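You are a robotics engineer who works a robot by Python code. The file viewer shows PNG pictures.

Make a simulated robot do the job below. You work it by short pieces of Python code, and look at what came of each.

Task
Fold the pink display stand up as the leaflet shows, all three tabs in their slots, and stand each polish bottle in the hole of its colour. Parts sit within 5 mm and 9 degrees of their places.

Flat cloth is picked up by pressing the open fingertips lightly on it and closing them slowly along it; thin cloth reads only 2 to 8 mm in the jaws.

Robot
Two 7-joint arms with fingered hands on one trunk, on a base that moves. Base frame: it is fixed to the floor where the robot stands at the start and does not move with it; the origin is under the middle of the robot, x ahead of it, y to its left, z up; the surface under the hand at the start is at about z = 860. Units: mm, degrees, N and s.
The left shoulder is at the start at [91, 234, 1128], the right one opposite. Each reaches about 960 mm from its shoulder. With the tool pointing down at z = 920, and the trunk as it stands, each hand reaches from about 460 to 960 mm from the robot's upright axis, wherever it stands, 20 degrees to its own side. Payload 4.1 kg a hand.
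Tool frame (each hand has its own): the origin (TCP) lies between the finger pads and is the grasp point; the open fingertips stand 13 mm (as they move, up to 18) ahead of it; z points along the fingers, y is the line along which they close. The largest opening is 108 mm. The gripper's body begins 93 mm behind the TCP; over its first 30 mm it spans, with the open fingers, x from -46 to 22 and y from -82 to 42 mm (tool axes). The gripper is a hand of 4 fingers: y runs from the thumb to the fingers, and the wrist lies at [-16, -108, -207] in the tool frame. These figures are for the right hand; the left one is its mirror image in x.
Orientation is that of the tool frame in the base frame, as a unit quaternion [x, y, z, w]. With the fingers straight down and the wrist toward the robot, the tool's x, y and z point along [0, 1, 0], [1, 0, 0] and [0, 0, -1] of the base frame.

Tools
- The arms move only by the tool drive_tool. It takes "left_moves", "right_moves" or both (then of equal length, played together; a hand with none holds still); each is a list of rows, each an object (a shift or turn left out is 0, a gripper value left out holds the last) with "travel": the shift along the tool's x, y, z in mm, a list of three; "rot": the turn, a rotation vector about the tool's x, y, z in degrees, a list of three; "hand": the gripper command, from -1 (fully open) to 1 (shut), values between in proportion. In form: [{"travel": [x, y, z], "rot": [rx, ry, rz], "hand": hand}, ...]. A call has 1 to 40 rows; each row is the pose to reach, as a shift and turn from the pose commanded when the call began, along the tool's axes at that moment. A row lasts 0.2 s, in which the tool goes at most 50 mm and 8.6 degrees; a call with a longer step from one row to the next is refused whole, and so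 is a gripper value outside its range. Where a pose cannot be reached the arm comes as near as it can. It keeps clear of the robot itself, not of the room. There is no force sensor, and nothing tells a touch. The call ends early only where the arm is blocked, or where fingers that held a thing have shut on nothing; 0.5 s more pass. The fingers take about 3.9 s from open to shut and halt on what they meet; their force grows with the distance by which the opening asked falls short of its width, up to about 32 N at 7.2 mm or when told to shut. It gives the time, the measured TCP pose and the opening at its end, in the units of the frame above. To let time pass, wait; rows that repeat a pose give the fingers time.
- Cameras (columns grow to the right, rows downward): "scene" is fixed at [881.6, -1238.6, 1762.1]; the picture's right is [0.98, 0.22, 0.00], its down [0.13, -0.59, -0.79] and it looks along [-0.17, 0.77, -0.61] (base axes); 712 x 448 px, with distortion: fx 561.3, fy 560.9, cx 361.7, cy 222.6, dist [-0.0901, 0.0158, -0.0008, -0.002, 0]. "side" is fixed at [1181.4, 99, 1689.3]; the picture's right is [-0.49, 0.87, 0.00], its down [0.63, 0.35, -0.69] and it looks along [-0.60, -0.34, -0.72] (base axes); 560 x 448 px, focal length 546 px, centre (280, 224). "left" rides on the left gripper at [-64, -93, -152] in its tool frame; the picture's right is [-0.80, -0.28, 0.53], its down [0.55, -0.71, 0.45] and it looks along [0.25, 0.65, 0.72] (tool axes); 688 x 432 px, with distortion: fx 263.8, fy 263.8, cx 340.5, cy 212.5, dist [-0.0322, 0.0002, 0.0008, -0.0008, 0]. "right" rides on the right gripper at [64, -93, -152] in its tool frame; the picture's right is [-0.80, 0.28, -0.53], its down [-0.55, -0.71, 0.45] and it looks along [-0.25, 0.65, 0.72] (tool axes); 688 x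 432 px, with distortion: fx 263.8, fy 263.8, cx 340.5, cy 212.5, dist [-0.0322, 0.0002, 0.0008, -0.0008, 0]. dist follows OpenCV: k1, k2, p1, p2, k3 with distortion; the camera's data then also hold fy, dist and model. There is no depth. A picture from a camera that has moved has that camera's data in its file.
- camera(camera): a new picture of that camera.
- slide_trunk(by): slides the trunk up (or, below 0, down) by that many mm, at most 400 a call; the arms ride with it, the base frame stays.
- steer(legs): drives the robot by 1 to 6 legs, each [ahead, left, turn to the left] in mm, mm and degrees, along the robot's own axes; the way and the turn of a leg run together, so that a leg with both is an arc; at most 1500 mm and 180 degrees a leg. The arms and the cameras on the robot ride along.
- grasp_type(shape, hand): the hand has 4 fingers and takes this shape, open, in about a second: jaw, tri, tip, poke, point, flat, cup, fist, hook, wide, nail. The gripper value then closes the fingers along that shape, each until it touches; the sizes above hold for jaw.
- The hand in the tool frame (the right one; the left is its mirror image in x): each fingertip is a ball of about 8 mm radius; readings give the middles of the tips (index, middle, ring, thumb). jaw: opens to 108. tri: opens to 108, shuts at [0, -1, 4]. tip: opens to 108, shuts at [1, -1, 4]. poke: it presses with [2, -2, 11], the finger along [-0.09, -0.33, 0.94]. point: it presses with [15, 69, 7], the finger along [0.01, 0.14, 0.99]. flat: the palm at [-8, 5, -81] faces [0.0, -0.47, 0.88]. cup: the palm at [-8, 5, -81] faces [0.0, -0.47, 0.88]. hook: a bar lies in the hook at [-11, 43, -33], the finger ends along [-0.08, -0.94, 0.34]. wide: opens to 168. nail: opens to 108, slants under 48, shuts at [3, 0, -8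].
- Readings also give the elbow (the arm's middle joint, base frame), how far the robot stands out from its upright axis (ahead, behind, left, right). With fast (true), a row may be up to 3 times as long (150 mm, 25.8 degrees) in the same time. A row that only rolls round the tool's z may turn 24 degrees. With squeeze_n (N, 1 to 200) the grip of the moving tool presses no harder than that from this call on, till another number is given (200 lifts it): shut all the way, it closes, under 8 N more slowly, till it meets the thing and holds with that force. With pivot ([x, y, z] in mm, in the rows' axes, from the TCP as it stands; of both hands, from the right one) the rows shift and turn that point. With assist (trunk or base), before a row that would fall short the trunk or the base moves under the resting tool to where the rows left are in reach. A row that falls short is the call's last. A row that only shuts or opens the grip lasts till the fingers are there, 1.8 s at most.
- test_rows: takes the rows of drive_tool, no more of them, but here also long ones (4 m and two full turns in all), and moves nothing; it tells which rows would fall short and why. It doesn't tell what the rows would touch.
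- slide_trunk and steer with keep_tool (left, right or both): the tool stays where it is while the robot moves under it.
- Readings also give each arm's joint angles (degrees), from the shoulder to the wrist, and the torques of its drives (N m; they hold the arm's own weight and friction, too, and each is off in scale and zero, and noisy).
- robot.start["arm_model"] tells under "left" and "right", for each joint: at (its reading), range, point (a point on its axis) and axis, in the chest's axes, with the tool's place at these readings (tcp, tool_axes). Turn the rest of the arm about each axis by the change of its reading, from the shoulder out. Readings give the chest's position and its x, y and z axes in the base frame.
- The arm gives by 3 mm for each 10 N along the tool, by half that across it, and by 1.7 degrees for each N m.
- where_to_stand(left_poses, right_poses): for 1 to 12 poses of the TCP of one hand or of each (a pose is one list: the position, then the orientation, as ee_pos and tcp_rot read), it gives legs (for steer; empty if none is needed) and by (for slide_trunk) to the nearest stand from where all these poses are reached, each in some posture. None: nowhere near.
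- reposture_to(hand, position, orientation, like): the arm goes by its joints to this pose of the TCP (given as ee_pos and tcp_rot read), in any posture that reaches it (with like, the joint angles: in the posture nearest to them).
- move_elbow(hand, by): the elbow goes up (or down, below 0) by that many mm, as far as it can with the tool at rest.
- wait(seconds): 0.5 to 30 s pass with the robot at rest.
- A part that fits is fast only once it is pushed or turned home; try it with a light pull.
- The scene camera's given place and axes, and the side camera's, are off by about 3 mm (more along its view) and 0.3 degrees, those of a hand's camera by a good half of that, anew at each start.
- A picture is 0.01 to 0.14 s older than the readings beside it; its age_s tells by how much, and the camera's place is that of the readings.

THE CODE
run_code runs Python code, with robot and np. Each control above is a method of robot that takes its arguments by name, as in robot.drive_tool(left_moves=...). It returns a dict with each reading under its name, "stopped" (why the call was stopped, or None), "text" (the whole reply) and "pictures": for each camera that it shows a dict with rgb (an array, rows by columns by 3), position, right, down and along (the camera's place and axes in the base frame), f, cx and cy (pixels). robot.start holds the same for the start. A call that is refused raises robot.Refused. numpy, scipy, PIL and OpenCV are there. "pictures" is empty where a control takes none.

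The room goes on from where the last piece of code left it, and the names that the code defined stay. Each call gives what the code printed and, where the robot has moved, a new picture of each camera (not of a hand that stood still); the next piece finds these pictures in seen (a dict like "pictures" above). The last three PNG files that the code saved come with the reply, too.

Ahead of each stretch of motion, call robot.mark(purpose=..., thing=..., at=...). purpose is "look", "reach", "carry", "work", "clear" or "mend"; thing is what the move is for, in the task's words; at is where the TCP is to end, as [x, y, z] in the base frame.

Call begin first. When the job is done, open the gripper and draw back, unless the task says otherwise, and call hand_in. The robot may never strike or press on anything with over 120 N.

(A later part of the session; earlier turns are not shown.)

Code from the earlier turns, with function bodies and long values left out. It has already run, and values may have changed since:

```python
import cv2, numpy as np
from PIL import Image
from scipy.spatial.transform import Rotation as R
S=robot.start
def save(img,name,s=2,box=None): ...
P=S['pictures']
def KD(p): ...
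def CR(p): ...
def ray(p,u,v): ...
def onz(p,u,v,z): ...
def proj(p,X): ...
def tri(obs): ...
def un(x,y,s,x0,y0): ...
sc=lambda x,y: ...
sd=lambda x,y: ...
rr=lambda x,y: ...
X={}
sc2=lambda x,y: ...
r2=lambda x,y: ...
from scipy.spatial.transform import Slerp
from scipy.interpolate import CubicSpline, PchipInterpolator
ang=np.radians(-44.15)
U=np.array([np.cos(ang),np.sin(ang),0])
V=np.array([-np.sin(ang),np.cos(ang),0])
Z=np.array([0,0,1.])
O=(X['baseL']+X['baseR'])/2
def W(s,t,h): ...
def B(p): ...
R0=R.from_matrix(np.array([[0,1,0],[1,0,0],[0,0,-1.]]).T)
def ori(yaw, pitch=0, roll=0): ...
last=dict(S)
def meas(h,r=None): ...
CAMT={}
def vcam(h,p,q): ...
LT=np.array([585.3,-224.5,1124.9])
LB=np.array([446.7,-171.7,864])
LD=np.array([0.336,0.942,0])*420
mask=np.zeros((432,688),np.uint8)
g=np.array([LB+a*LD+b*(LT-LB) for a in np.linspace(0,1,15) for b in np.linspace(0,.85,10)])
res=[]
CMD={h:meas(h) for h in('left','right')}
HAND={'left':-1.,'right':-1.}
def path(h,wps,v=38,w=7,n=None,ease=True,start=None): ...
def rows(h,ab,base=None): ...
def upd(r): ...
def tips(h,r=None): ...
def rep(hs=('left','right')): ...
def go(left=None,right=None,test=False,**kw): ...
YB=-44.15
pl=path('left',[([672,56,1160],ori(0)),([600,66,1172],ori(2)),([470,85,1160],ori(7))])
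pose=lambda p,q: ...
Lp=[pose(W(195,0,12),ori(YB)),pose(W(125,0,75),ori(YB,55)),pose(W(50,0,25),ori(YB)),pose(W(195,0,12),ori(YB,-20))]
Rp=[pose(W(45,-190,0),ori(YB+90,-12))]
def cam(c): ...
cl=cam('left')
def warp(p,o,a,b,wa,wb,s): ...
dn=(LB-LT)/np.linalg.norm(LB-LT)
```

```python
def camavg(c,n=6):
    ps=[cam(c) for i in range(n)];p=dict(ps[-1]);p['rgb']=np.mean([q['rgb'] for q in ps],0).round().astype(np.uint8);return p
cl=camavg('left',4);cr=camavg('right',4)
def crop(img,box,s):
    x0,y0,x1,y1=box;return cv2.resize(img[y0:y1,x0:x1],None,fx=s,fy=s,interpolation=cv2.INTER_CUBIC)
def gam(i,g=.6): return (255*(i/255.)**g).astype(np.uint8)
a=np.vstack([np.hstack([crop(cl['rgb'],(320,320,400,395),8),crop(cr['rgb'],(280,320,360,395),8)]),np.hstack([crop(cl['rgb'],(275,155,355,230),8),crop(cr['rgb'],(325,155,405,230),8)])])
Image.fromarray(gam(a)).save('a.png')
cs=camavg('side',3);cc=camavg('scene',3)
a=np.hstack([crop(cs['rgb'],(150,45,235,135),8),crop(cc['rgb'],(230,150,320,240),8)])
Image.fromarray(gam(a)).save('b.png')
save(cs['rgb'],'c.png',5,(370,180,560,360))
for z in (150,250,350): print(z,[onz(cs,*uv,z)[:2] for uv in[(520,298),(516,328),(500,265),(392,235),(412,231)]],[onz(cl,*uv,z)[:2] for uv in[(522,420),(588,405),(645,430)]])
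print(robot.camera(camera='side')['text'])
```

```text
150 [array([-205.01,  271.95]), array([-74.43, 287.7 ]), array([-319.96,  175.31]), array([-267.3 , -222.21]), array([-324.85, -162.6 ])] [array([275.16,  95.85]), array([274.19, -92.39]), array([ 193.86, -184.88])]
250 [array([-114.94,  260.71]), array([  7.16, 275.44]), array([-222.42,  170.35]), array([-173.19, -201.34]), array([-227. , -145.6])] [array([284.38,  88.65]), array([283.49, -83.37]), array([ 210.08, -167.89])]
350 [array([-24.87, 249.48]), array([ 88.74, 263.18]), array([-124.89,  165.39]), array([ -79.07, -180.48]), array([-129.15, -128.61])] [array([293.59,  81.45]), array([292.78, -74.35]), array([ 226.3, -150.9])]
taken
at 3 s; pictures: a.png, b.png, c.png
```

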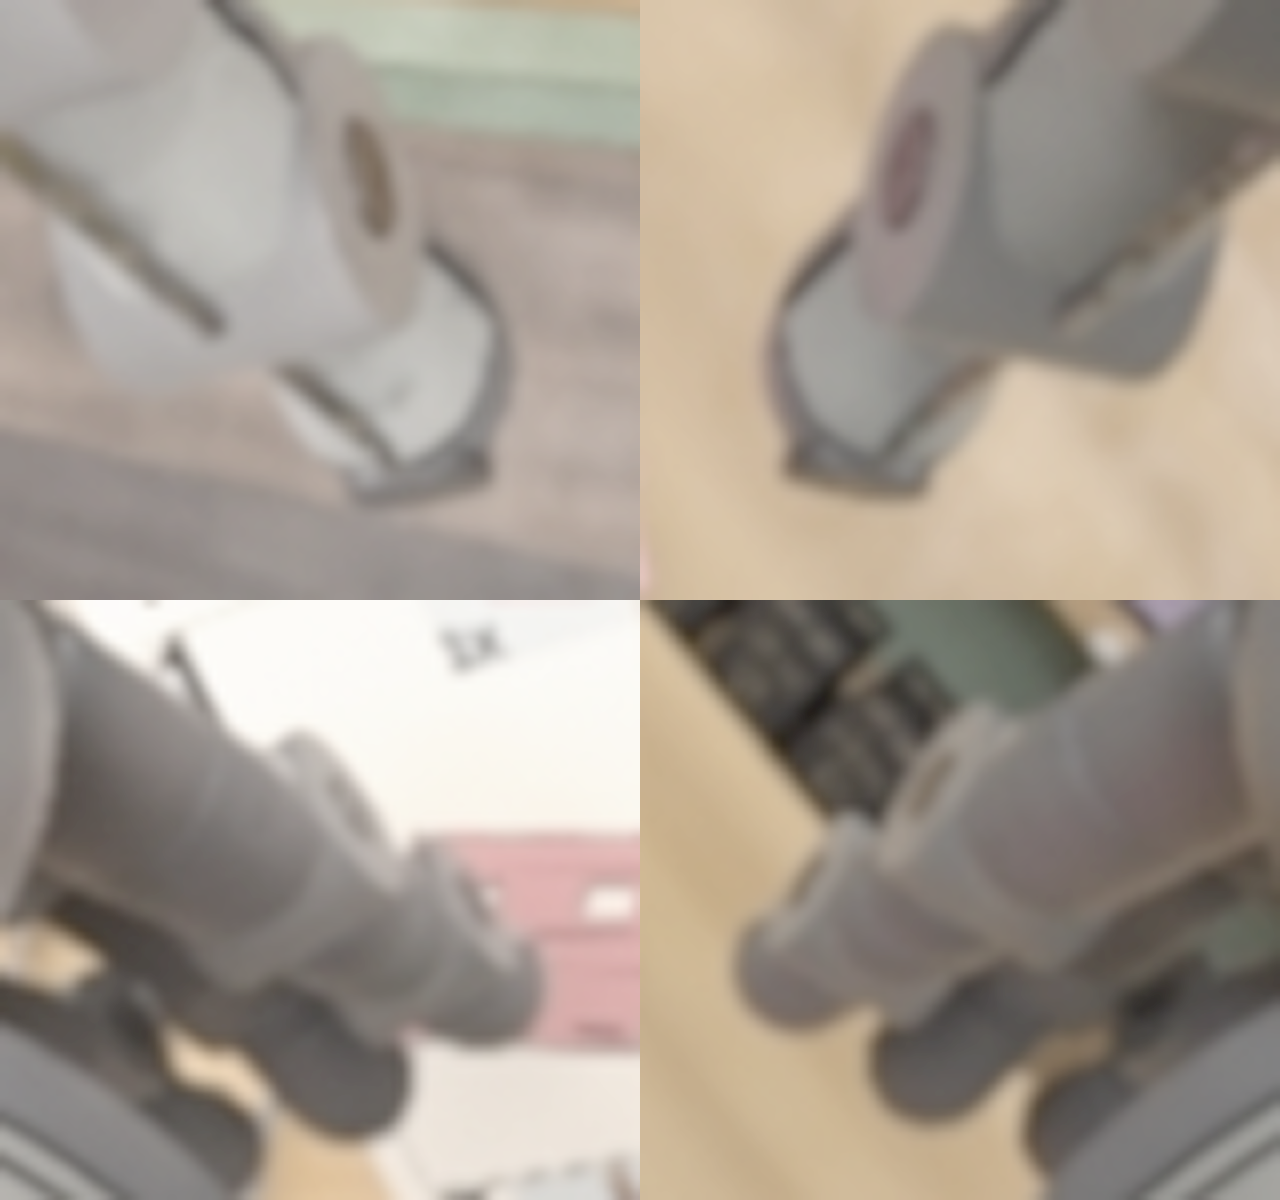

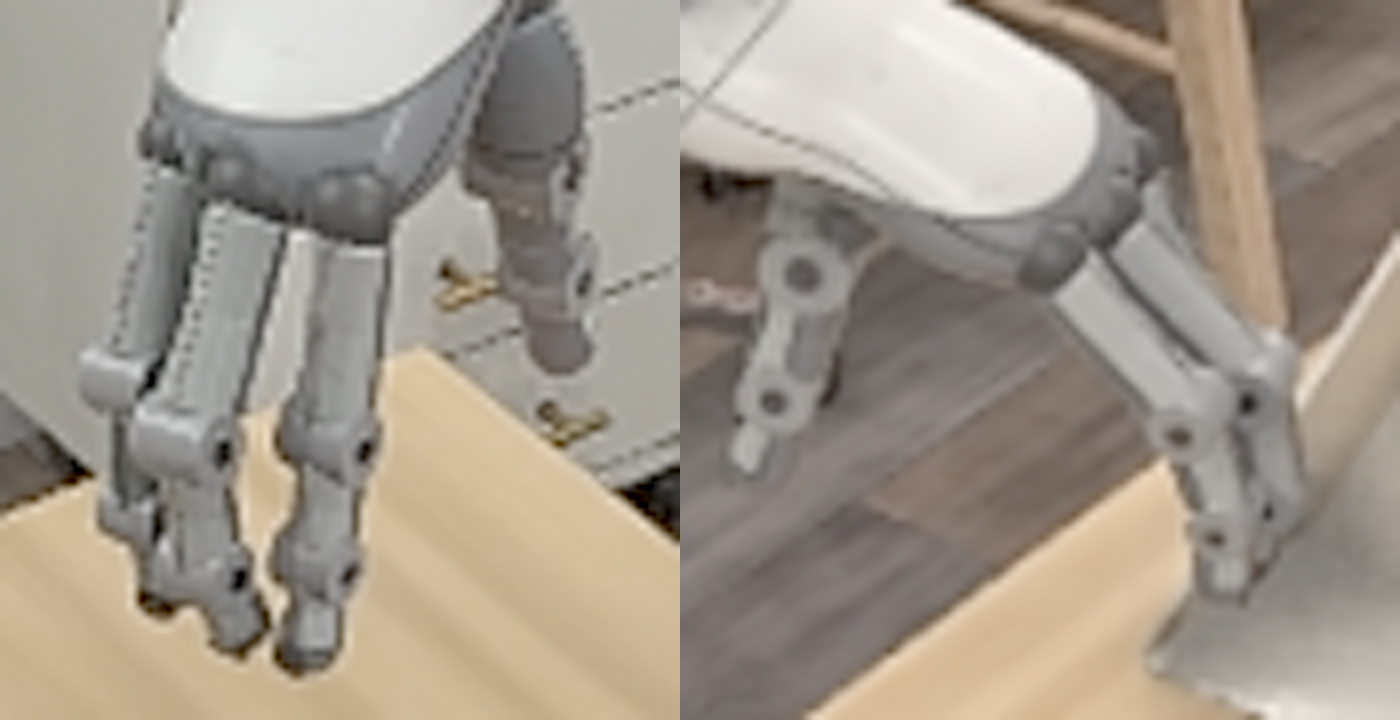

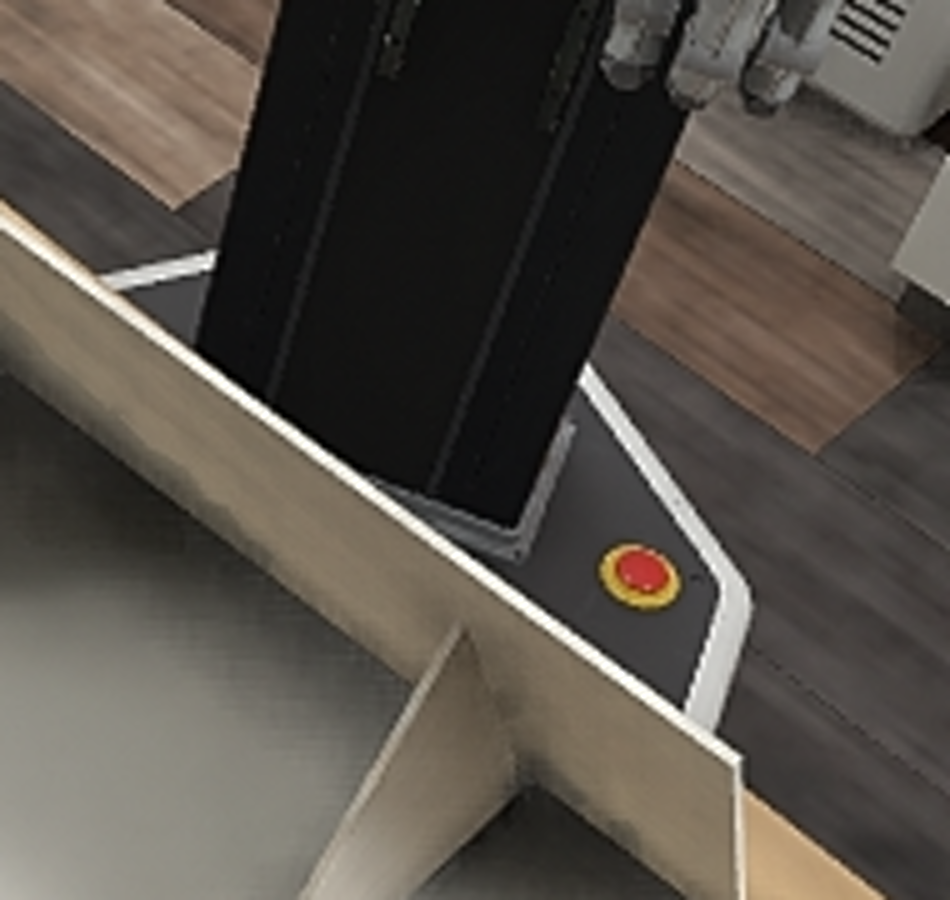

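```python
from scipy.optimize import least_squares
AM=S['arm_model']
def rodr(a,t):
    K=np.array([[0,-a[2],a[1]],[a[2],0,-a[0]],[-a[1],a[0],0]]);return np.eye(3)+np.sin(t)*K+(1-np.cos(t))*K@K
AMn={h:{k:np.array(v,float) for k,v in AM[h].items()} for h in AM}
def fk(h,q):
    m=AMn[h];Rm=np.eye(3);t=np.zeros(3);pts=[]
    for i in range(7):
        pts.append(Rm@m['point'][i]+t)
        Ri=rodr(m['axis'][i],np.radians(q[i]-m['at'][i]));ti=m['point'][i]-Ri@m['point'][i]
        t=Rm@ti+t;Rm=Rm@Ri
    return Rm@m['tcp']+t,Rm@m['tool_axes'].T,np.array(pts)
p,Rm,pp=fk('left',last['left_joint angles']);Cx=np.array(last['chest axes']).T
print(Cx@p+last['chest position'],last['left_ee_pos'],last['chest position'])
def ik(h,p,q,st,q0):
    Rc=R.from_euler('z',st[2],degrees=True).as_matrix();c=np.array([st[0],st[1],1110+st[3]])
    pc=Rc.T@(p-c);Rt=Rc.T@q.as_matrix();m=AMn[h];lo,hi=m['range'].T;mid=(lo+hi)/2;hw=(hi-lo)/2
    def f(x):
        a,b,pp=fk(h,x)
        return np.r_[a-pc,200*(b-Rt).ravel(),3*((x-mid)/hw)**4,0.05*max(0,960-(pp[3][2]+c[2]))]
    s=least_squares(f,np.clip(q0,lo+1,hi-1),bounds=(lo,hi),max_nfev=40)
    a,b,pp=fk(h,s.x)
    return s.x,np.linalg.norm(s.fun[:12]),np.minimum(s.x-lo,hi-s.x).min(),pp@Rc.T+c
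LP=[(W(190,0,12),ori(YB)),(W(190,0,20),ori(YB,-30)),(W(170,0,90),ori(YB,-40)),(W(83,0,120),ori(YB)),(W(20,0,80),ori(YB,55)),(W(55,0,14),ori(YB))]
RP=[(W(45,-190,10),ori(YB+90,-12)),(np.array([771,-68,935]),ori(55)),(W(50,42,75),ori(YB+90))]
import time;t0=time.time()
for st in [(0,0,0,0),(0,-150,-15,0),(-50,-150,-30,0),(-50,-150,-30,120),(0,0,-44,120),(-30,-100,-44,120),(-30,-100,-22,200)]:
    print(st);q=np.array(S['left_joint angles'])
    for p,o in LP:
        q,e,mg,pp=ik('left',p,o,st,q);print('  L',q.round(),round(e,1),round(mg),pp[3].round())
    q=np.array(S['right_joint angles'])
    for p,o in RP:
        q,e,mg,pp=ik('right',p,o,st,q);print('  R',q.round(),round(e,1),round(mg),pp[3].round())
print(time.time()-t0)
```

```text
[ 463.91   86.81 1161.92] [469.0, 85.8, 1160.3] [3.4, -1.9, 1111.2]
(0, 0, 0, 0)
  L [107. -19. -92.  55.  73. -49.  65.] 0.1 4 [ 363.  -34. 1145.]
  L [110. -23. -84.  38. 101. -67.  39.] 69.3 0 [ 340.  -55. 1152.]
  L [116. -23. -76.  32. 106. -81.  35.] 81.6 0 [ 326.  -64. 1183.]
  L [117.   0. -85.  92.  70. -59.  83.] 0.0 23 [ 403.   48. 1254.]
  L [ 69.  -2. -95. 108. -31. -83.  97.] 0.0 21 [414. 123. 958.]
  L [104.  -3. -91.  97.  54. -62.  92.] 0.0 20 [ 425.   54. 1170.]
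  R [ 30. 135. -66. 143. 127. -24. -48.] 0.1 1 [  10. -532. 1350.]
  R [ 74.  38. -54.  78.  81. -65.  -3.] 0.0 50 [ 446. -362. 1082.]
  R [  2.  97.   0. 143.  90. -49.  10.] 0.1 1 [ 100. -617. 1159.]
(0, -150, -15, 0)
  L [ 88.  24. -87. 108.  47. -69.  85.] 0.0 36 [ 520.  -31. 1123.]
  L [ 99.  14. -88.  82.  95. -72.  58.] 0.0 37 [ 490. -109. 1182.]
  L [107.  13. -87.  74. 112. -82.  50.] 0.0 33 [ 471. -126. 1230.]
  L [104.  36. -87. 131.  59. -72.  98.] 0.0 13 [ 508.   18. 1254.]
  L [  62.   27. -104.  138.  -44. -100.   94.] 0.1 6 [488.  55. 951.]
  L [ 91.  31. -94. 134.  41. -77. 103.] 0.0 10 [ 527.   13. 1153.]
  R [  16.   52.   -2.  144.   87. -103.    3.] 58.6 0 [  47. -715.  898.]
  R [ 98. -10. -57.  22.  91. -59. -24.] 4.6 13 [ 390. -277. 1139.]
  R [ 96.  66. -98. 142.  58. -40.  52.] 0.1 2 [ 226. -705. 1238.]
(-50, -150, -30, 0)
  L [ 70.  40. -72. 115.  42. -79.  76.] 0.1 29 [ 518.  -30. 1052.]
  L [ 94.  36. -89.  92.  92. -72.  60.] 0.0 43 [ 505. -108. 1183.]
  L [102.  35. -90.  85. 110. -81.  53.] 0.0 34 [ 488. -124. 1236.]
  L [ 98.  56. -88. 138.  58. -74.  97.] 0.1 6 [ 511.   19. 1241.]
  L [ 52.  45. -97. 143. -49. -98.  94.] 0.1 1 [484.  60. 951.]
  L [ 78.  51. -88. 141.  38. -82.  99.] 0.1 3 [ 527.   19. 1120.]
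  R [-66. 147.  58. 137.  87. -26.  11.] 25.9 0 [ -30. -705. 1295.]
  R [-66. 147.  77. 132.  69.  -6.  34.] 538.8 0 [ -28. -700. 1304.]
  R [-66. 147.  70. 137.  72. -15.  33.] 158.8 0 [ -28. -702. 1300.]
(-50, -150, -30, 120)
  L [ 60.  36. -77. 107.  29. -72.  77.] 0.0 37 [ 496.  -26. 1096.]
  L [ 80.  30. -88.  87.  79. -70.  61.] 0.0 45 [ 505. -114. 1206.]
  L [ 90.  31. -90.  85.  99. -76.  55.] 0.0 39 [ 501. -130. 1271.]
  L [ 79.  50. -90. 135.  38. -77.  98.] 0.0 9 [ 528.    9. 1241.]
  L [ 23.  42. -81. 126. -65. -73.  95.] 0.0 18 [375. 142. 957.]
  L [ 54.  44. -83. 131.  19. -83.  88.] 0.1 13 [ 493.   39. 1085.]
  R [ 45.  57. -65. 134.  60. -66.   8.] 0.0 10 [ -32. -749. 1103.]
  R [ 93. -23. -73.  25.  96. -38. -25.] 100.3 0 [ 279. -300. 1196.]
  R [  88.   37. -100.  117.   54.  -32.   42.] 0.0 27 [ 181. -666. 1266.]
(0, 0, -44, 120)
  L [ 65.  33. -81.  99.  32. -74.  89.] 0.0 41 [ 557.  -43. 1121.]
  L [ 80.  28. -87.  77.  81. -71.  66.] 0.0 44 [ 538. -112. 1202.]
  L [ 89.  29. -89.  74. 100. -77.  60.] 0.0 38 [ 532. -125. 1260.]
  L [ 86.  44. -94. 127.  44. -81. 110.] 0.0 17 [ 582.  -35. 1268.]
  L [ 35.  29. -87. 117. -57. -96.  93.] 0.0 19 [477.  67. 950.]
  L [ 60.  37. -85. 123.  24. -90. 101.] 0.1 21 [ 563.   -6. 1098.]
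  R [ 58.  58. -70. 117.  83. -59. -22.] 0.0 27 [ -91. -603. 1161.]
  R [ 94. -23. -72.  29. 103. -44. -37.] 83.0 0 [ 283. -224. 1202.]
  R [ 76.  38. -81. 110.  82. -44.  -3.] 0.1 34 [  74. -568. 1200.]
(-30, -100, -44, 120)
  L [ 57.  47. -77. 113.  28. -75.  87.] 0.0 31 [ 554.  -42. 1112.]
  L [ 76.  44. -87.  96.  77. -70.  70.] 0.0 45 [ 558. -116. 1212.]
  L [ 87.  45. -90.  94.  97. -75.  64.] 0.0 40 [ 554. -128. 1275.]
  L [ 79.  59. -93. 141.  37. -82. 108.] 0.1 3 [ 579.  -29. 1256.]
  L [ 20.  43. -81. 128. -66. -87.  93.] 0.0 16 [444.  98. 954.]
  L [ 46.  49. -77. 135.  17. -92.  94.] 0.1 9 [ 539.   11. 1067.]
  R [-66. 147.  46. 137.  76. -12.   1.] 151.7 0 [-148. -646. 1410.]
  R [-66. 147.  75. 140.  76.  -3.  17.] 632.0 0 [-142. -639. 1423.]
  R [-66. 147.  61. 140.  70.  -7.  20.] 266.0 0 [-144. -643. 1416.]
(-30, -100, -22, 200)
  L [ 58.  14. -81.  84.  24. -64.  72.] 0.0 37 [ 445.  -24. 1120.]
  L [ 76.   4. -87.  57.  76. -68.  49.] 0.0 27 [ 438. -128. 1213.]
  L [ 85.   5. -88.  57.  94. -76.  45.] 0.0 28 [ 443. -142. 1272.]
  L [ 73.  29. -91. 118.  31. -76.  93.] 0.0 26 [ 506.   20. 1233.]
  L [ 23.  27. -82. 105. -71. -64. 101.] 0.0 39 [324. 161. 988.]
  L [ 45.  22. -79. 110.  11. -80.  74.] 0.0 34 [ 419.   62. 1060.]
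  R [ 19.  62. -49. 131.  55. -62.  -6.] 0.0 13 [ -67. -688. 1135.]
  R [ 82. -17. -68.  21.  91. -41. -33.] 60.5 6 [ 325. -258. 1233.]
  R [ 114.   23. -142.  117.  150.   24.  -30.] 0.1 5 [ 305. -459. 1474.]
3.231640338897705
at 3 s; pictures: none, as the robot has not moved
```

```python
seedsR=[np.array(a,float) for a in([58,58,-70,117,83,-59,-22],[74,38,-54,78,81,-65,-3],[11,126,2,124,104,-51,41])]
LP=[(W(190,0,12),ori(YB)),(W(170,0,80),ori(YB,-35)),(W(83,0,120),ori(YB)),(W(20,0,80),ori(YB,50)),(W(55,0,14),ori(YB))]
RP=[(W(45,-190,10),ori(YB+90,-8)),(np.array([771,-68,935]),ori(55,0,10)),(W(50,-42,75),ori(25,0,10))]
print(ori(55,0,10).apply([-16,-108,-207]),ori(55,0,10).apply([64,-93,-152]))
out=[];t0=time.time()
for (x,y) in[(0,0),(30,0),(0,-70),(40,60)]:
  for hd in(-10,-20,-30):
    for dz in(60,140,220):
        st=(x,y,hd,dz);q=np.array([70,20,-80,90,30,-70,75.]);ms=[]
        for p,o in LP:
            q,e,mg,pp=ik('left',p,o,st,q);ms.append(mg-e)
        for p,o in RP:
            ms.append(max(r_[2]-r_[1] for r_ in[ik('right',p,o,st,s0) for s0 in seedsR[:2]]))
        out.append((min(ms),st,np.round(ms)))
out.sort(key=lambda a:-a[0])
for o in out[:16]:print(o)
print(time.time()-t0)
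a=np.hstack([crop(cs['rgb'],(260,315,340,395),8),crop(cc['rgb'],(385,185,449,249),10)])
Image.fromarray(a).save('a.png')
```

```text
[ -19.59 -118.12  201.08] [-83.35 -55.17 160.8 ]
(np.float64(6.723611362721673), (30, 0, -20, 140), array([24.,  8., 36., 30., 30., 11., 13.,  7.]))
(np.float64(3.2939248016343443), (30, 0, -20, 60), array([28., 13., 33.,  7., 32.,  7., 25.,  3.]))
(np.float64(3.2884833612230775), (0, -70, -10, 140), array([22.,  7., 34., 35., 33.,  3., 20.,  4.]))
(np.float64(-0.3458286775079138), (0, 0, -20, 60), array([28.,  3., 36., 17., 33., 10., -0.,  7.]))
(np.float64(-5.661293328941907), (40, 60, -30, 60), array([31., 14., 36.,  0., 36., 19., -6., 15.]))
(np.float64(-6.286943090250881), (0, -70, -10, 220), array([18., -6., 32., 37., 29., 16.,  3., 13.]))
(np.float64(-7.876683343921814), (30, 0, -20, 220), array([18., -8., 32., 32., 25., 18., -3., 15.]))
(np.float64(-10.030903730844624), (0, 0, -20, 140), array([ 24.,  -4.,  38.,  32.,  33.,  14., -10.,  11.]))
(np.float64(-12.285908192396077), (0, -70, -20, 60), array([ 39.,  30.,  22.,  19.,  22.,   0., -12.,   1.]))
(np.float64(-15.277643243337067), (40, 60, -30, 140), array([ 27.,   5.,  39.,  11.,  30.,  23., -15.,  18.]))
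(np.float64(-19.403462112928082), (30, 0, -30, 60), array([ 41.,  33.,  25.,  -1.,  24.,  11., -19.,   9.]))
(np.float64(-20.749390020657177), (0, -70, -10, 60), array([ 26.,  12.,  30.,  24.,  30.,  -2.,  31., -21.]))
(np.float64(-22.09222974434315), (0, -70, -20, 140), array([ 34.,  27.,  26.,  30.,  30.,   5., -22.,   7.]))
(np.float64(-23.411971953388978), (30, 0, -10, 60), array([ 15., -23.,  29.,  17.,  25.,   4.,  45.,  -4.]))
(np.float64(-26.062660526097936), (0, 0, -20, 220), array([ 19., -17.,  34.,  34.,  29.,  21., -26.,  17.]))
(np.float64(-28.338258248241942), (40, 60, -20, 60), array([ 18., -28.,  31.,  12.,  28.,  16.,  34.,  10.]))
13.032206773757935
at 3 s; pictures: a.png
```

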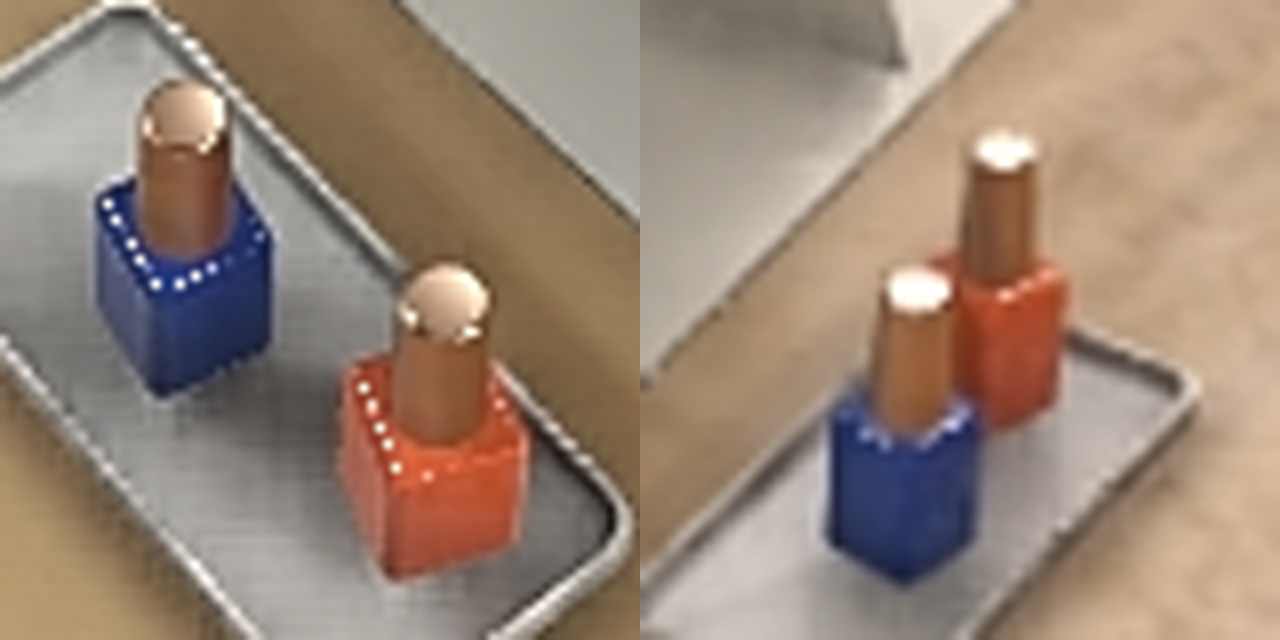

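```python
robot.mark(purpose='reach',thing='pink display stand',at=[float(x) for x in W(190,0,12)])
r=robot.slide_trunk(by=130,keep_tool='both');upd(r);print(r['stopped'])
r=robot.steer(legs=[[15,12,-32]]);upd(r);print(r['stopped'])
r=robot.grasp_type(shape='flat',hand='right');upd(r)
r=robot.grasp_type(shape='nail',hand='left');upd(r)
print(r['text'])
CMD={h:meas(h) for h in('left','right')}
rep()
```

```text
None
None
clock: 8.5
left_ee_pos: [460.9, -163.3, 1160.8]
left_tcp_rot: [0.843, 0.538, 0.001, 0.003]
left_opening: 103.7
left_shape: nail
left_fingertips: [[-0.9, 59.8, 4.0], [11.0, -4.0, -46.1], [27.2, -8.0, -56.3], [7.5, -61.5, 2.1]]
left_joint angles: [107.6, 61.2, -65.5, 144.1, 88.3, -97.8, 112.7]
left_joint torques: [17.84, 3.46, 7.92, -5.93, -1.66, -0.16, -0.25]
left_elbow: [562.4, 182.7, 1356.0]
right_ee_pos: [234.8, -630.7, 1130.9]
right_tcp_rot: [0.873, 0.487, 0.0, -0.002]
right_opening: 0.0
right_shape: flat
right_fingertips: [[12.4, 100.2, -20.6], [-12.6, 114.8, -20.9], [-34.6, 106.4, -26.1], [13.8, 52.8, -29.9]]
right_joint angles: [9.8, 124.7, -2.7, 128.1, 95.7, -46.4, 46.7]
right_joint torques: [8.81, 17.58, 8.04, -5.09, -1.18, 0.74, 0.28]
right_elbow: [-203.5, -509.9, 1379.6]
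trunk travel left (down, up): [-664.0, 276.0]
robot x, y, heading: [15.9, 4.1, -32.0]
stands out: [647.0, 289.0, 501.0, 640.0]
chest position: [19.3, 3.7, 1157.1]
chest axes: [[0.8511, -0.5249, -0.0029], [0.5249, 0.8512, 0.0011], [0.0019, -0.0024, 1.0]]
clock 8.5 stopped None
left pos [ 460.9 -163.3 1160.8] B [-44.03 171.55 299.3 ] err [0. 0. 0.] rot err [0. 0. 0.] open 103.7
  tipsB [[12.7, 190.4, 295.7], [-51.7, 180.6, 345.4], [-60.9, 194.6, 355.5], [-104.6, 158.4, 296.8]]
  tipsT [[-0.9, 59.8, 4.0], [11.0, -4.0, -46.1], [27.2, -8.0, -56.3], [7.5, -61.5, 2.1]]
  q [107.6, 61.2, -65.5, 144.1, 88.3, -97.8, 112.7] tau [17.84, 3.46, 7.92, -5.93, -1.66, -0.16, -0.25] elbow [562.4, 182.7, 1356.0]
right pos [ 234.8 -630.7 1130.9] B [ 119.3  -321.31  269.4 ] err [0. 0. 0.] rot err [0. 0. 0.] open 0.0
  tipsB [[214.5, -287.6, 289.7], [234.2, -308.9, 289.9], [230.8, -332.2, 295.1], [168.0, -296.5, 299.1]]
  tipsT [[12.4, 100.2, -20.6], [-12.6, 114.8, -20.9], [-34.6, 106.4, -26.1], [13.8, 52.8, -29.9]]
  q [9.8, 124.7, -2.7, 128.1, 95.7, -46.4, 46.7] tau [8.81, 17.58, 8.04, -5.09, -1.18, 0.74, 0.28] elbow [-203.5, -509.9, 1379.6]
at 8 s; pictures: scene, right, left, side
```

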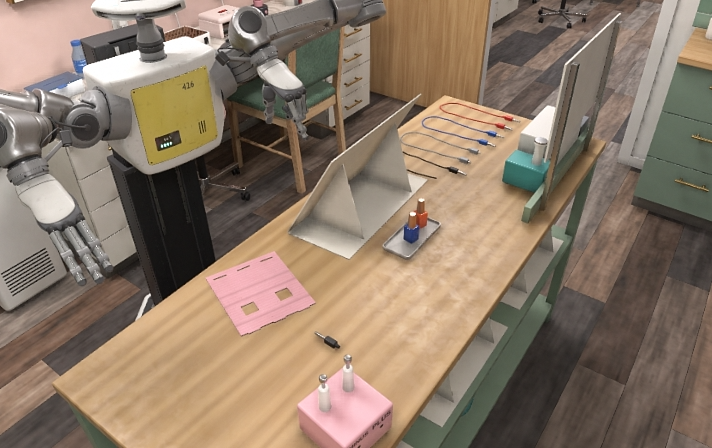

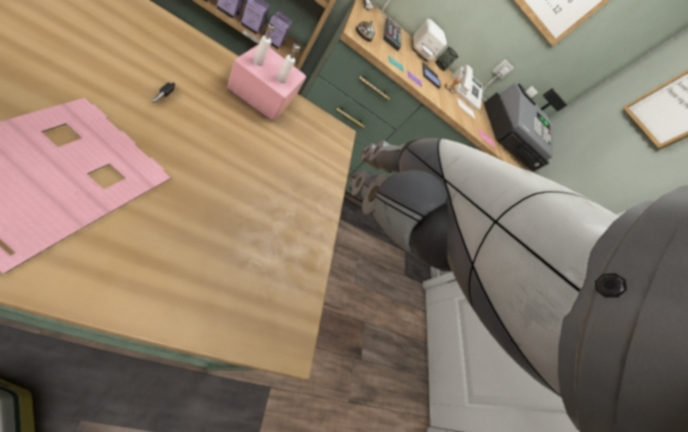

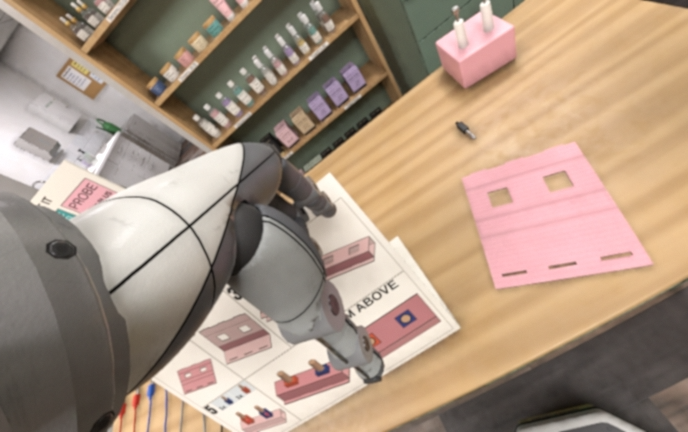

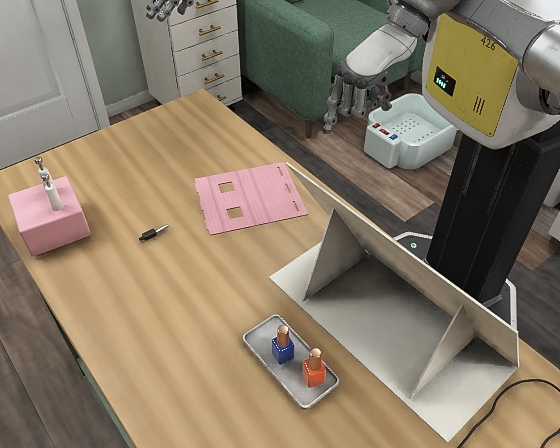

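```python
cl1=camavg('left',3);cr1=camavg('right',3)
def topview(p,h=3,s=4,s0=-15,s1=230,t0=-105,t1=105,grid=True):
    im=warp(p,W(s1,t1,h),-V,-U,t1-t0,s1-s0,s).copy()
    f=lambda a,b:(int(round((t1-b)*s)),int(round((s1-a)*s)))
    if grid:
        for a in(0,17.5,83.2,115.7,181.5,210.6):
            for b in(-89.6,0,89.6): cv2.drawMarker(im,f(a,b),(0,0,255),cv2.MARKER_CROSS,14,1)
    return im
Image.fromarray(np.hstack([topview(cl1),topview(cr1)])).save('a.png')
Image.fromarray(np.hstack([topview(cr),topview(cc)])).save('b.png')
print(cl['position'],proj(cl1,tips('left')))
```

```text
[ 382.1   12.3 1310.6] [[326.89 209.2 ]
 [288.65 258.26]
 [255.37 272.95]
 [367.05 366.08]]
at 8 s; pictures: a.png, b.png
```

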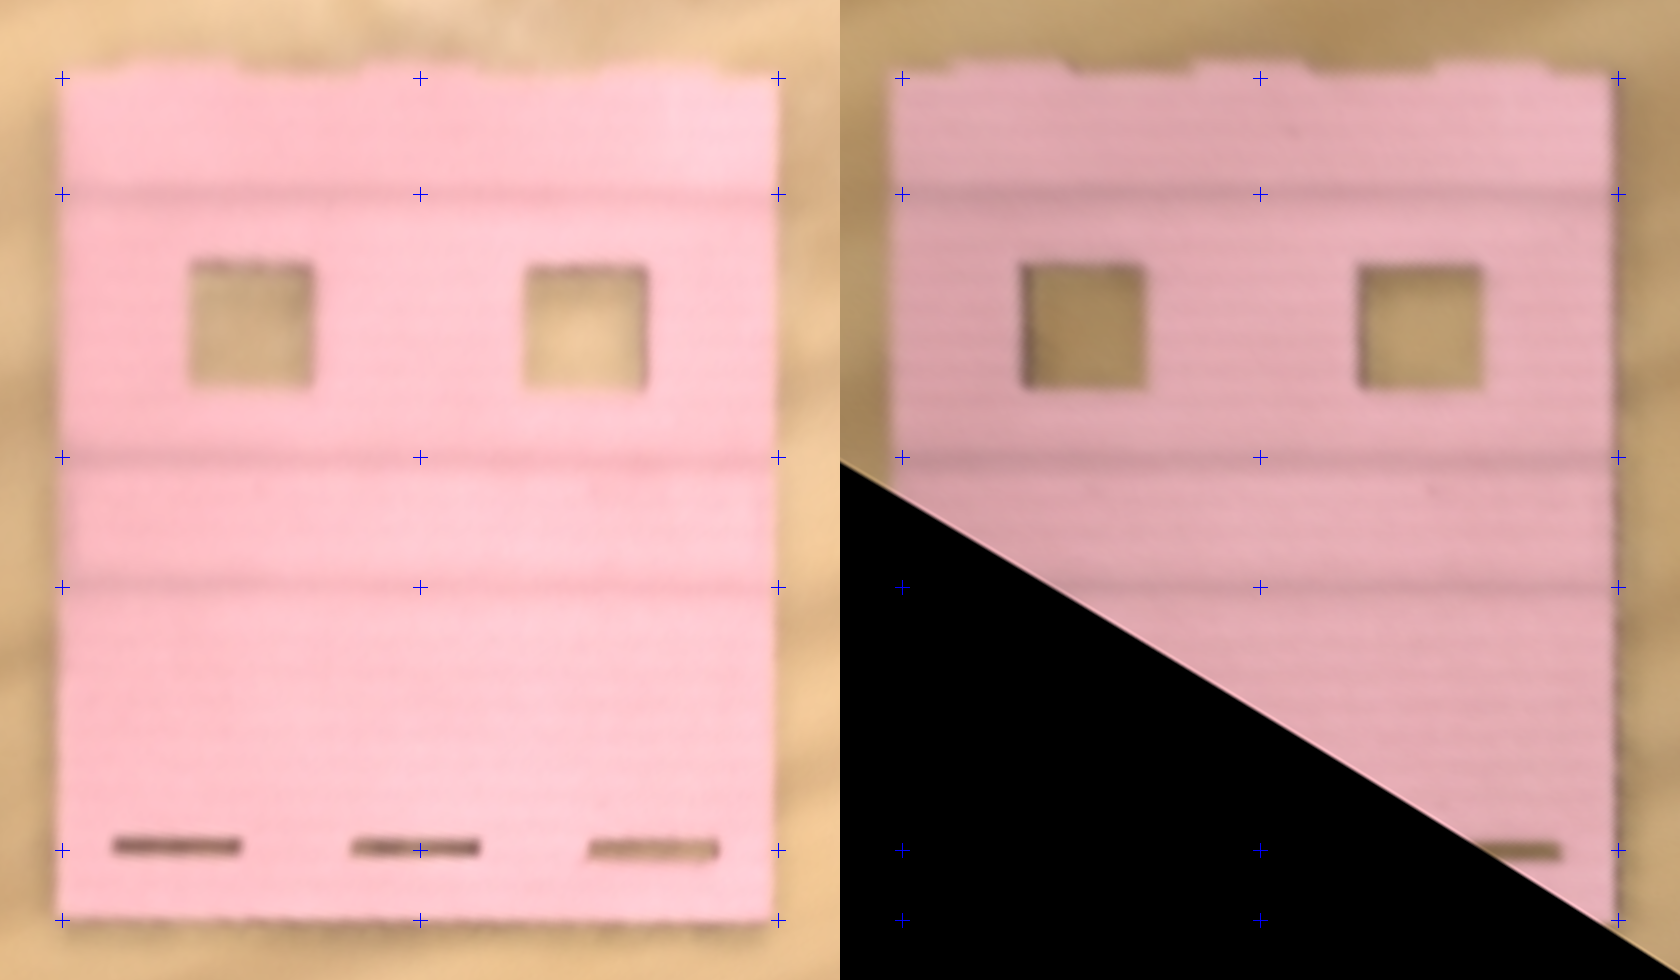

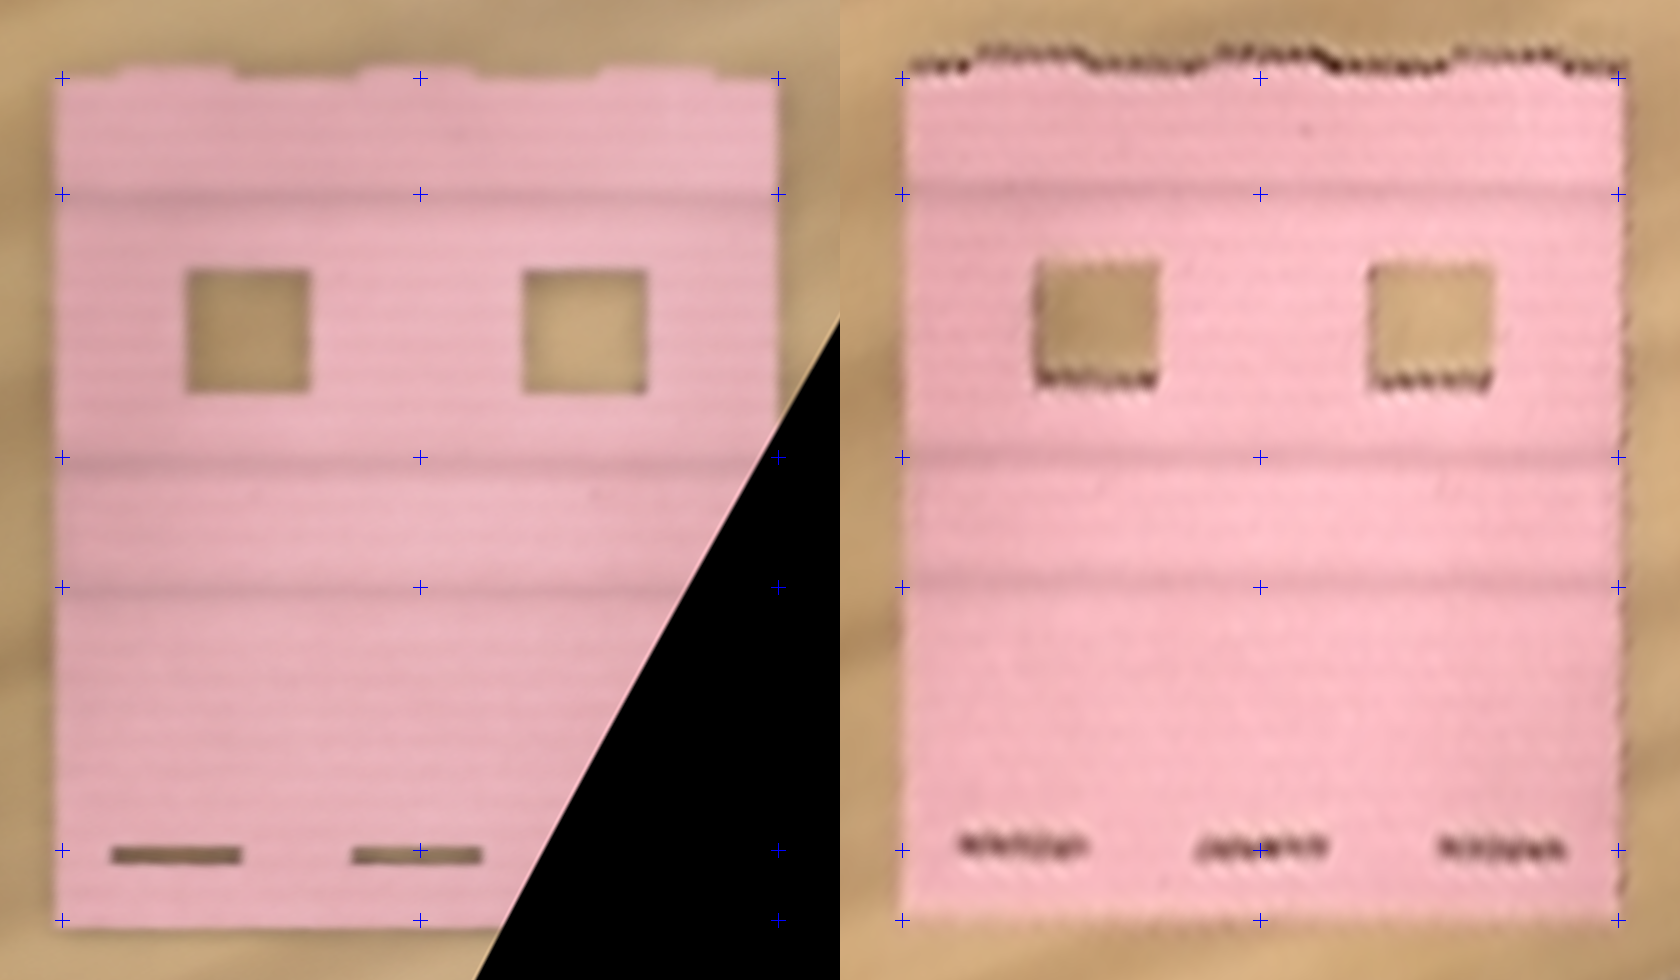

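```python
O=O+0.8*V
rt=np.array(last['right_fingertips'])
from scipy.optimize import brentq
rl=brentq(lambda a:(ori(YB+60,-6,a).apply(rt[0]-rt[1]))[2],-20,20)
qR=ori(YB+60,-6,rl);pR=W(67,-82,11)-qR.apply(rt[1]);print(rl,pR,B(pR+qR.apply(rt)))
g_of=lambda w:1-w/54
TL=-5
wl=[(W(60,70,230),ori(YB+8)),(W(200,TL,45),ori(YB,-8),g_of(30))]
wr=[(pR+Z*70-V*15,qR),(pR+Z*14,qR)]
n=max(len(path('left',wl)),len(path('right',wr)));print(n)
pl=path('left',wl,n=n);pr=path('right',wr,n=n)
r=go(left=pl,right=pr,test=True)
def tst(h,wps):
    r=robot.test_rows(**{h+'_moves':rows(h,[(p,q,HAND[h]) for p,q in wps])});print(r['text'])
tst('left',[(W(60,70,230),ori(YB+8)),(W(200,TL,10),ori(YB,-15)),(W(170,TL,90),ori(YB,-35)),(W(83,TL,120),ori(YB)),(W(20,TL,80),ori(YB,55)),(W(55,TL,14),ori(YB))])
```

```text
-2.8313070846213075 [ 249.37 -442.67  863.12] [[  38.05  -82.24   11.  ]
 [  67.    -82.     11.  ]
 [  81.96  -99.52   18.12]
 [  13.35 -121.3    25.12]]
19
right hand would fall short: row 11, 12, 13, 14 (row 11: joint 1, 4 at its end (1 is at the shoulder); short by 10.0 mm and 2.0 degrees; another posture of the arm reaches the last pose; with assist the robot looks for a place from which the rows are in reach)
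left fingertips at the last pose, as now bent (base frame): [[555.0, -503.0, 895.0], [522.0, -455.0, 953.0], [532.0, -442.0, 965.0], [475.0, -414.0, 913.0]]
right fingertips at the last pose, as now bent (base frame): [[343.0, -402.0, 888.0], [364.0, -421.0, 887.0], [362.0, -445.0, 894.0], [298.0, -412.0, 901.0]]
every row is in reach
left fingertips at the last pose, as now bent (base frame): [[452.0, -403.0, 872.0], [413.0, -350.0, 922.0], [422.0, -335.0, 934.0], [370.0, -313.0, 874.0]]
at 8 s; pictures: scene, side
```

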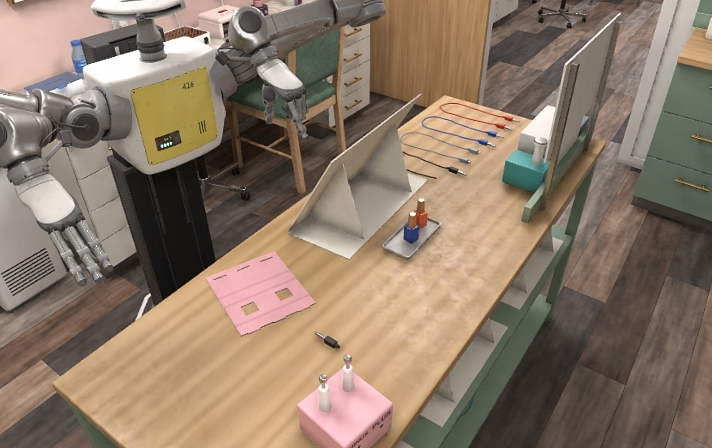

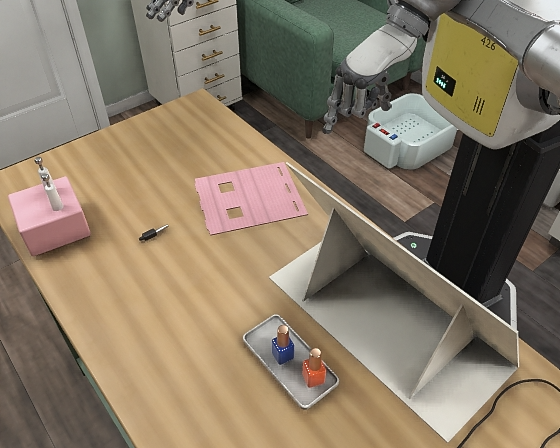

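```python
print(B(pR))
for wp in[(W(70,-290,70),ori(YB+35,-6)),(W(50,-260,50),ori(YB+40,-6)),(W(90,-250,60),ori(YB+30,-6))]:
    wr=[wp,(pR+Z*14,qR)]
    pr=path('right',wr,n=19);r=go(left=pl,right=pr,test=True)
st=(19.3,3.7,-31.7,47)
for s0 in seedsR: print(ik('right',pR,qR,st,s0)[:3])
```

```text
[  -1.21 -177.04    1.62]
every row is in reach
left fingertips at the last pose, as now bent (base frame): [[555.0, -503.0, 895.0], [522.0, -455.0, 953.0], [532.0, -442.0, 965.0], [475.0, -414.0, 913.0]]
right fingertips at the last pose, as now bent (base frame): [[343.0, -402.0, 888.0], [364.0, -421.0, 887.0], [362.0, -445.0, 894.0], [298.0, -412.0, 901.0]]
every row is in reach
left fingertips at the last pose, as now bent (base frame): [[555.0, -503.0, 895.0], [522.0, -455.0, 953.0], [532.0, -442.0, 965.0], [475.0, -414.0, 913.0]]
right fingertips at the last pose, as now bent (base frame): [[343.0, -402.0, 888.0], [364.0, -421.0, 887.0], [362.0, -445.0, 894.0], [298.0, -412.0, 901.0]]
every row is in reach
left fingertips at the last pose, as now bent (base frame): [[555.0, -503.0, 895.0], [522.0, -455.0, 953.0], [532.0, -442.0, 965.0], [475.0, -414.0, 913.0]]
right fingertips at the last pose, as now bent (base frame): [[343.0, -402.0, 888.0], [364.0, -421.0, 887.0], [362.0, -445.0, 894.0], [298.0, -412.0, 901.0]]
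(array([  10.1 ,   24.14,    0.16,  144.  ,   49.16, -115.  ,   -7.44]), np.float64(6.127074243656502), np.float64(2.842170943040401e-14))
(array([  10.1 ,   24.15,    0.16,  144.  ,   49.17, -115.  ,   -7.44]), np.float64(6.128265519573864), np.float64(2.842170943040401e-14))
(array([  10.1 ,   24.14,    0.16,  144.  ,   49.16, -115.  ,   -7.44]), np.float64(6.12707482005545), np.float64(2.842170943040401e-14))
at 8 s; pictures: scene, side
```

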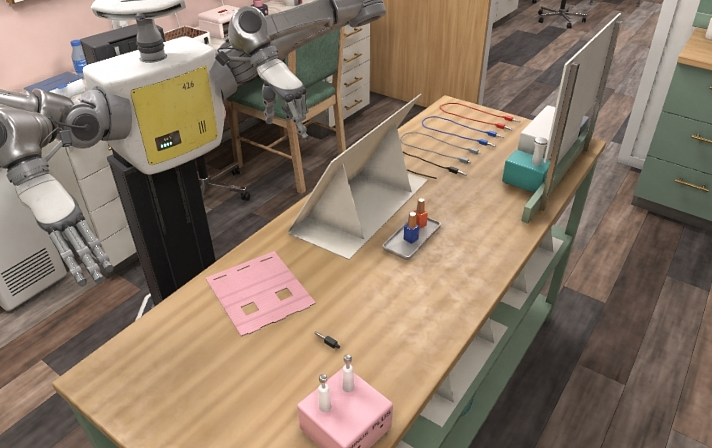

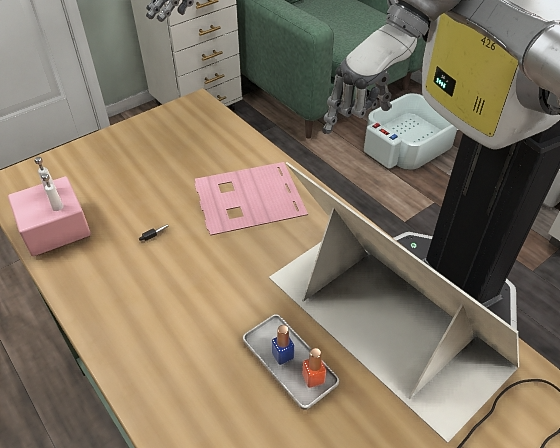

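```python
LP=[(W(200,TL,10),ori(YB,-15)),(W(170,TL,85),ori(YB,-35)),(W(83,TL,120),ori(YB)),(W(20,TL,80),ori(YB,50)),(W(55,TL,14),ori(YB))]
for st in[(19.3,3.7,-31.7,d) for d in(100,140,180,220)]:
    print(st);a=ik('right',pR,qR,st,seedsR[0]);print(' R',a[0].round(),a[1:3],a[3][3])
    q=np.array([70,20,-80,90,30,-70,75.])
    for p,o in LP:
        q,e,mg,pp=ik('left',p,o,st,q);print('  L',q.round(),round(e,1),round(mg),pp[3].round())
```

```text
(19.3, 3.7, -31.7, 100)
 R [  67.   85. -110.  140.   23.  -33.   53.] (np.float64(0.0663968309226609), np.float64(3.862163690916219)) [ -84.48 -619.47 1254.35]
  L [ 82.  13. -87.  75.  63. -67.  73.] 0.0 36 [ 515.  -76. 1164.]
  L [ 95.  10. -88.  63.  98. -77.  57.] 0.0 33 [ 492. -111. 1241.]
  L [ 94.  28. -94. 118.  49. -77. 107.] 0.0 26 [ 556.  -20. 1271.]
  L [ 110.   -4. -140.  127.   19. -115.  172.] 3.2 0 [ 409. -172. 1285.]
  L [  86.   23. -103.  116.   36.  -76.  115.] 0.2 28 [ 552.  -28. 1201.]
(19.3, 3.7, -31.7, 140)
 R [  58.   82. -104.  136.   19.  -33.   54.] (np.float64(0.043370897076965086), np.float64(8.078596077870856)) [ -81.84 -621.23 1255.8 ]
  L [ 78.  11. -86.  71.  59. -66.  72.] 0.0 34 [ 505.  -77. 1170.]
  L [ 91.   8. -88.  61.  94. -75.  57.] 0.0 31 [ 489. -113. 1251.]
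  L [ 88.  26. -94. 116.  44. -78. 107.] 0.0 28 [ 558.  -21. 1267.]
  L [ 48.  18. -99. 111. -44. -98.  99.] 0.1 17 [ 481.   59. 1000.]
  L [ 69.  21. -93. 112.  27. -83. 103.] 0.0 32 [ 542.    1. 1133.]
(19.3, 3.7, -31.7, 180)
 R [ 48.  78. -97. 131.  17. -34.  51.] (np.float64(0.026390944963528114), np.float64(12.553602400354947)) [ -85.49 -618.01 1252.86]
  L [ 73.   8. -86.  67.  55. -64.  70.] 0.0 31 [ 491.  -78. 1178.]
  L [ 86.   6. -87.  58.  90. -74.  56.] 0.0 29 [ 482. -116. 1260.]
  L [ 82.  24. -94. 113.  38. -79. 105.] 0.0 31 [ 556.  -18. 1261.]
  L [ 40.  17. -95. 105. -51. -91.  99.] 0.2 24 [ 452.   87. 1005.]
  L [ 53.  17. -83. 106.  16. -86.  88.] 0.0 29 [ 499.   31. 1075.]
(19.3, 3.7, -31.7, 220)
 R [ 38.  74. -89. 127.  17. -34.  46.] (np.float64(0.014961519793545288), np.float64(17.30777363086544)) [ -94.66 -608.5  1246.81]
  L [ 69.   5. -86.  61.  52. -61.  68.] 0.0 28 [ 473.  -82. 1191.]
  L [ 82.   3. -87.  53.  87. -73.  54.] 0.0 26 [ 470. -121. 1269.]
  L [ 75.  22. -94. 110.  33. -79. 103.] 0.0 34 [ 549.  -12. 1253.]
  L [ 28.  16. -86.  97. -61. -78.  97.] 0.1 37 [ 397.  126. 1000.]
  L [ 39.  11. -73.  99.   4. -84.  73.] 0.0 31 [ 429.   53. 1038.]
at 8 s; pictures: none, as the robot has not moved
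```

```python
robot.mark(purpose='reach',thing='pink display stand',at=[float(x) for x in W(200,TL,45)])
pl=path('left',wl,n=16);pr=path('right',[(W(70,-280,75),ori(YB+35,-6))],n=16)
r=go(left=pl,right=pr)
if not r['stopped']:
    r=robot.slide_trunk(by=150,keep_tool='both');upd(r);print(r['stopped'],r['chest position'])
    CMD={h:meas(h) for h in('left','right')}
    pr=path('right',[(pR+Z*14,qR)],v=30,w=6)
    t=go(right=pr,test=True)
    if t['text'].startswith('every'):
        robot.mark(purpose='reach',thing='base of the pink display stand',at=[float(x) for x in pR])
        go(right=pr);rep(['left'])
```

```text
clock 12.9 stopped None
left pos [ 513.  -460.   906.3] B [200.01  -5.85  44.8 ] err [ 0.01 -0.85 -0.2 ] rot err [-0.25 -0.1  -0.28] open 31.0
  tipsB [[219.5, -8.0, 52.9], [202.9, 4.6, 99.3], [200.6, 21.9, 107.9], [178.7, -5.3, 56.8]]
  tipsT [[-2.3, 18.2, -10.7], [10.4, -4.4, -54.4], [27.7, -7.8, -62.7], [0.6, -22.7, -9.0]]
  q [89.2, 19.5, -85.5, 87.9, 60.6, -70.5, 81.7] tau [28.61, 6.37, 11.05, -2.21, -1.44, 0.26, -0.11] elbow [538.4, -54.0, 1169.9]
right pos [ 227.7 -564.4  937.7] B [  68.02 -279.48   76.2 ] err [-1.98  0.52  1.2 ] rot err [-0.07 -0.06  0.11] open 0.0
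  tipsB [[144.4, -211.1, 86.3], [170.6, -223.2, 85.1], [176.8, -245.8, 91.2], [105.7, -236.3, 100.5]]
  tipsT [[12.4, 100.2, -20.6], [-12.6, 114.8, -20.9], [-34.6, 106.4, -26.1], [13.8, 52.8, -29.9]]
  q [-34.7, 124.4, 10.7, 135.3, 62.8, -23.6, 51.2] tau [9.58, 12.31, 7.25, -1.98, -0.72, 0.64, 0.2] elbow [-146.6, -551.4, 1344.0]
None [19.9, 2.5, 1236.2]
right hand would fall short: row 5, 6, 7 (row 5: joint 1, 2 at its end (1 is at the shoulder); short by 16.0 mm and 3.0 degrees; another posture of the arm reaches the last pose; with assist the robot looks for a place from which the rows are in reach)
right fingertips at the last pose, as now bent (base frame): [[344.0, -403.0, 888.0], [365.0, -422.0, 888.0], [364.0, -446.0, 895.0], [299.0, -413.0, 902.0]]
at 15 s; pictures: scene, right, left, side
```

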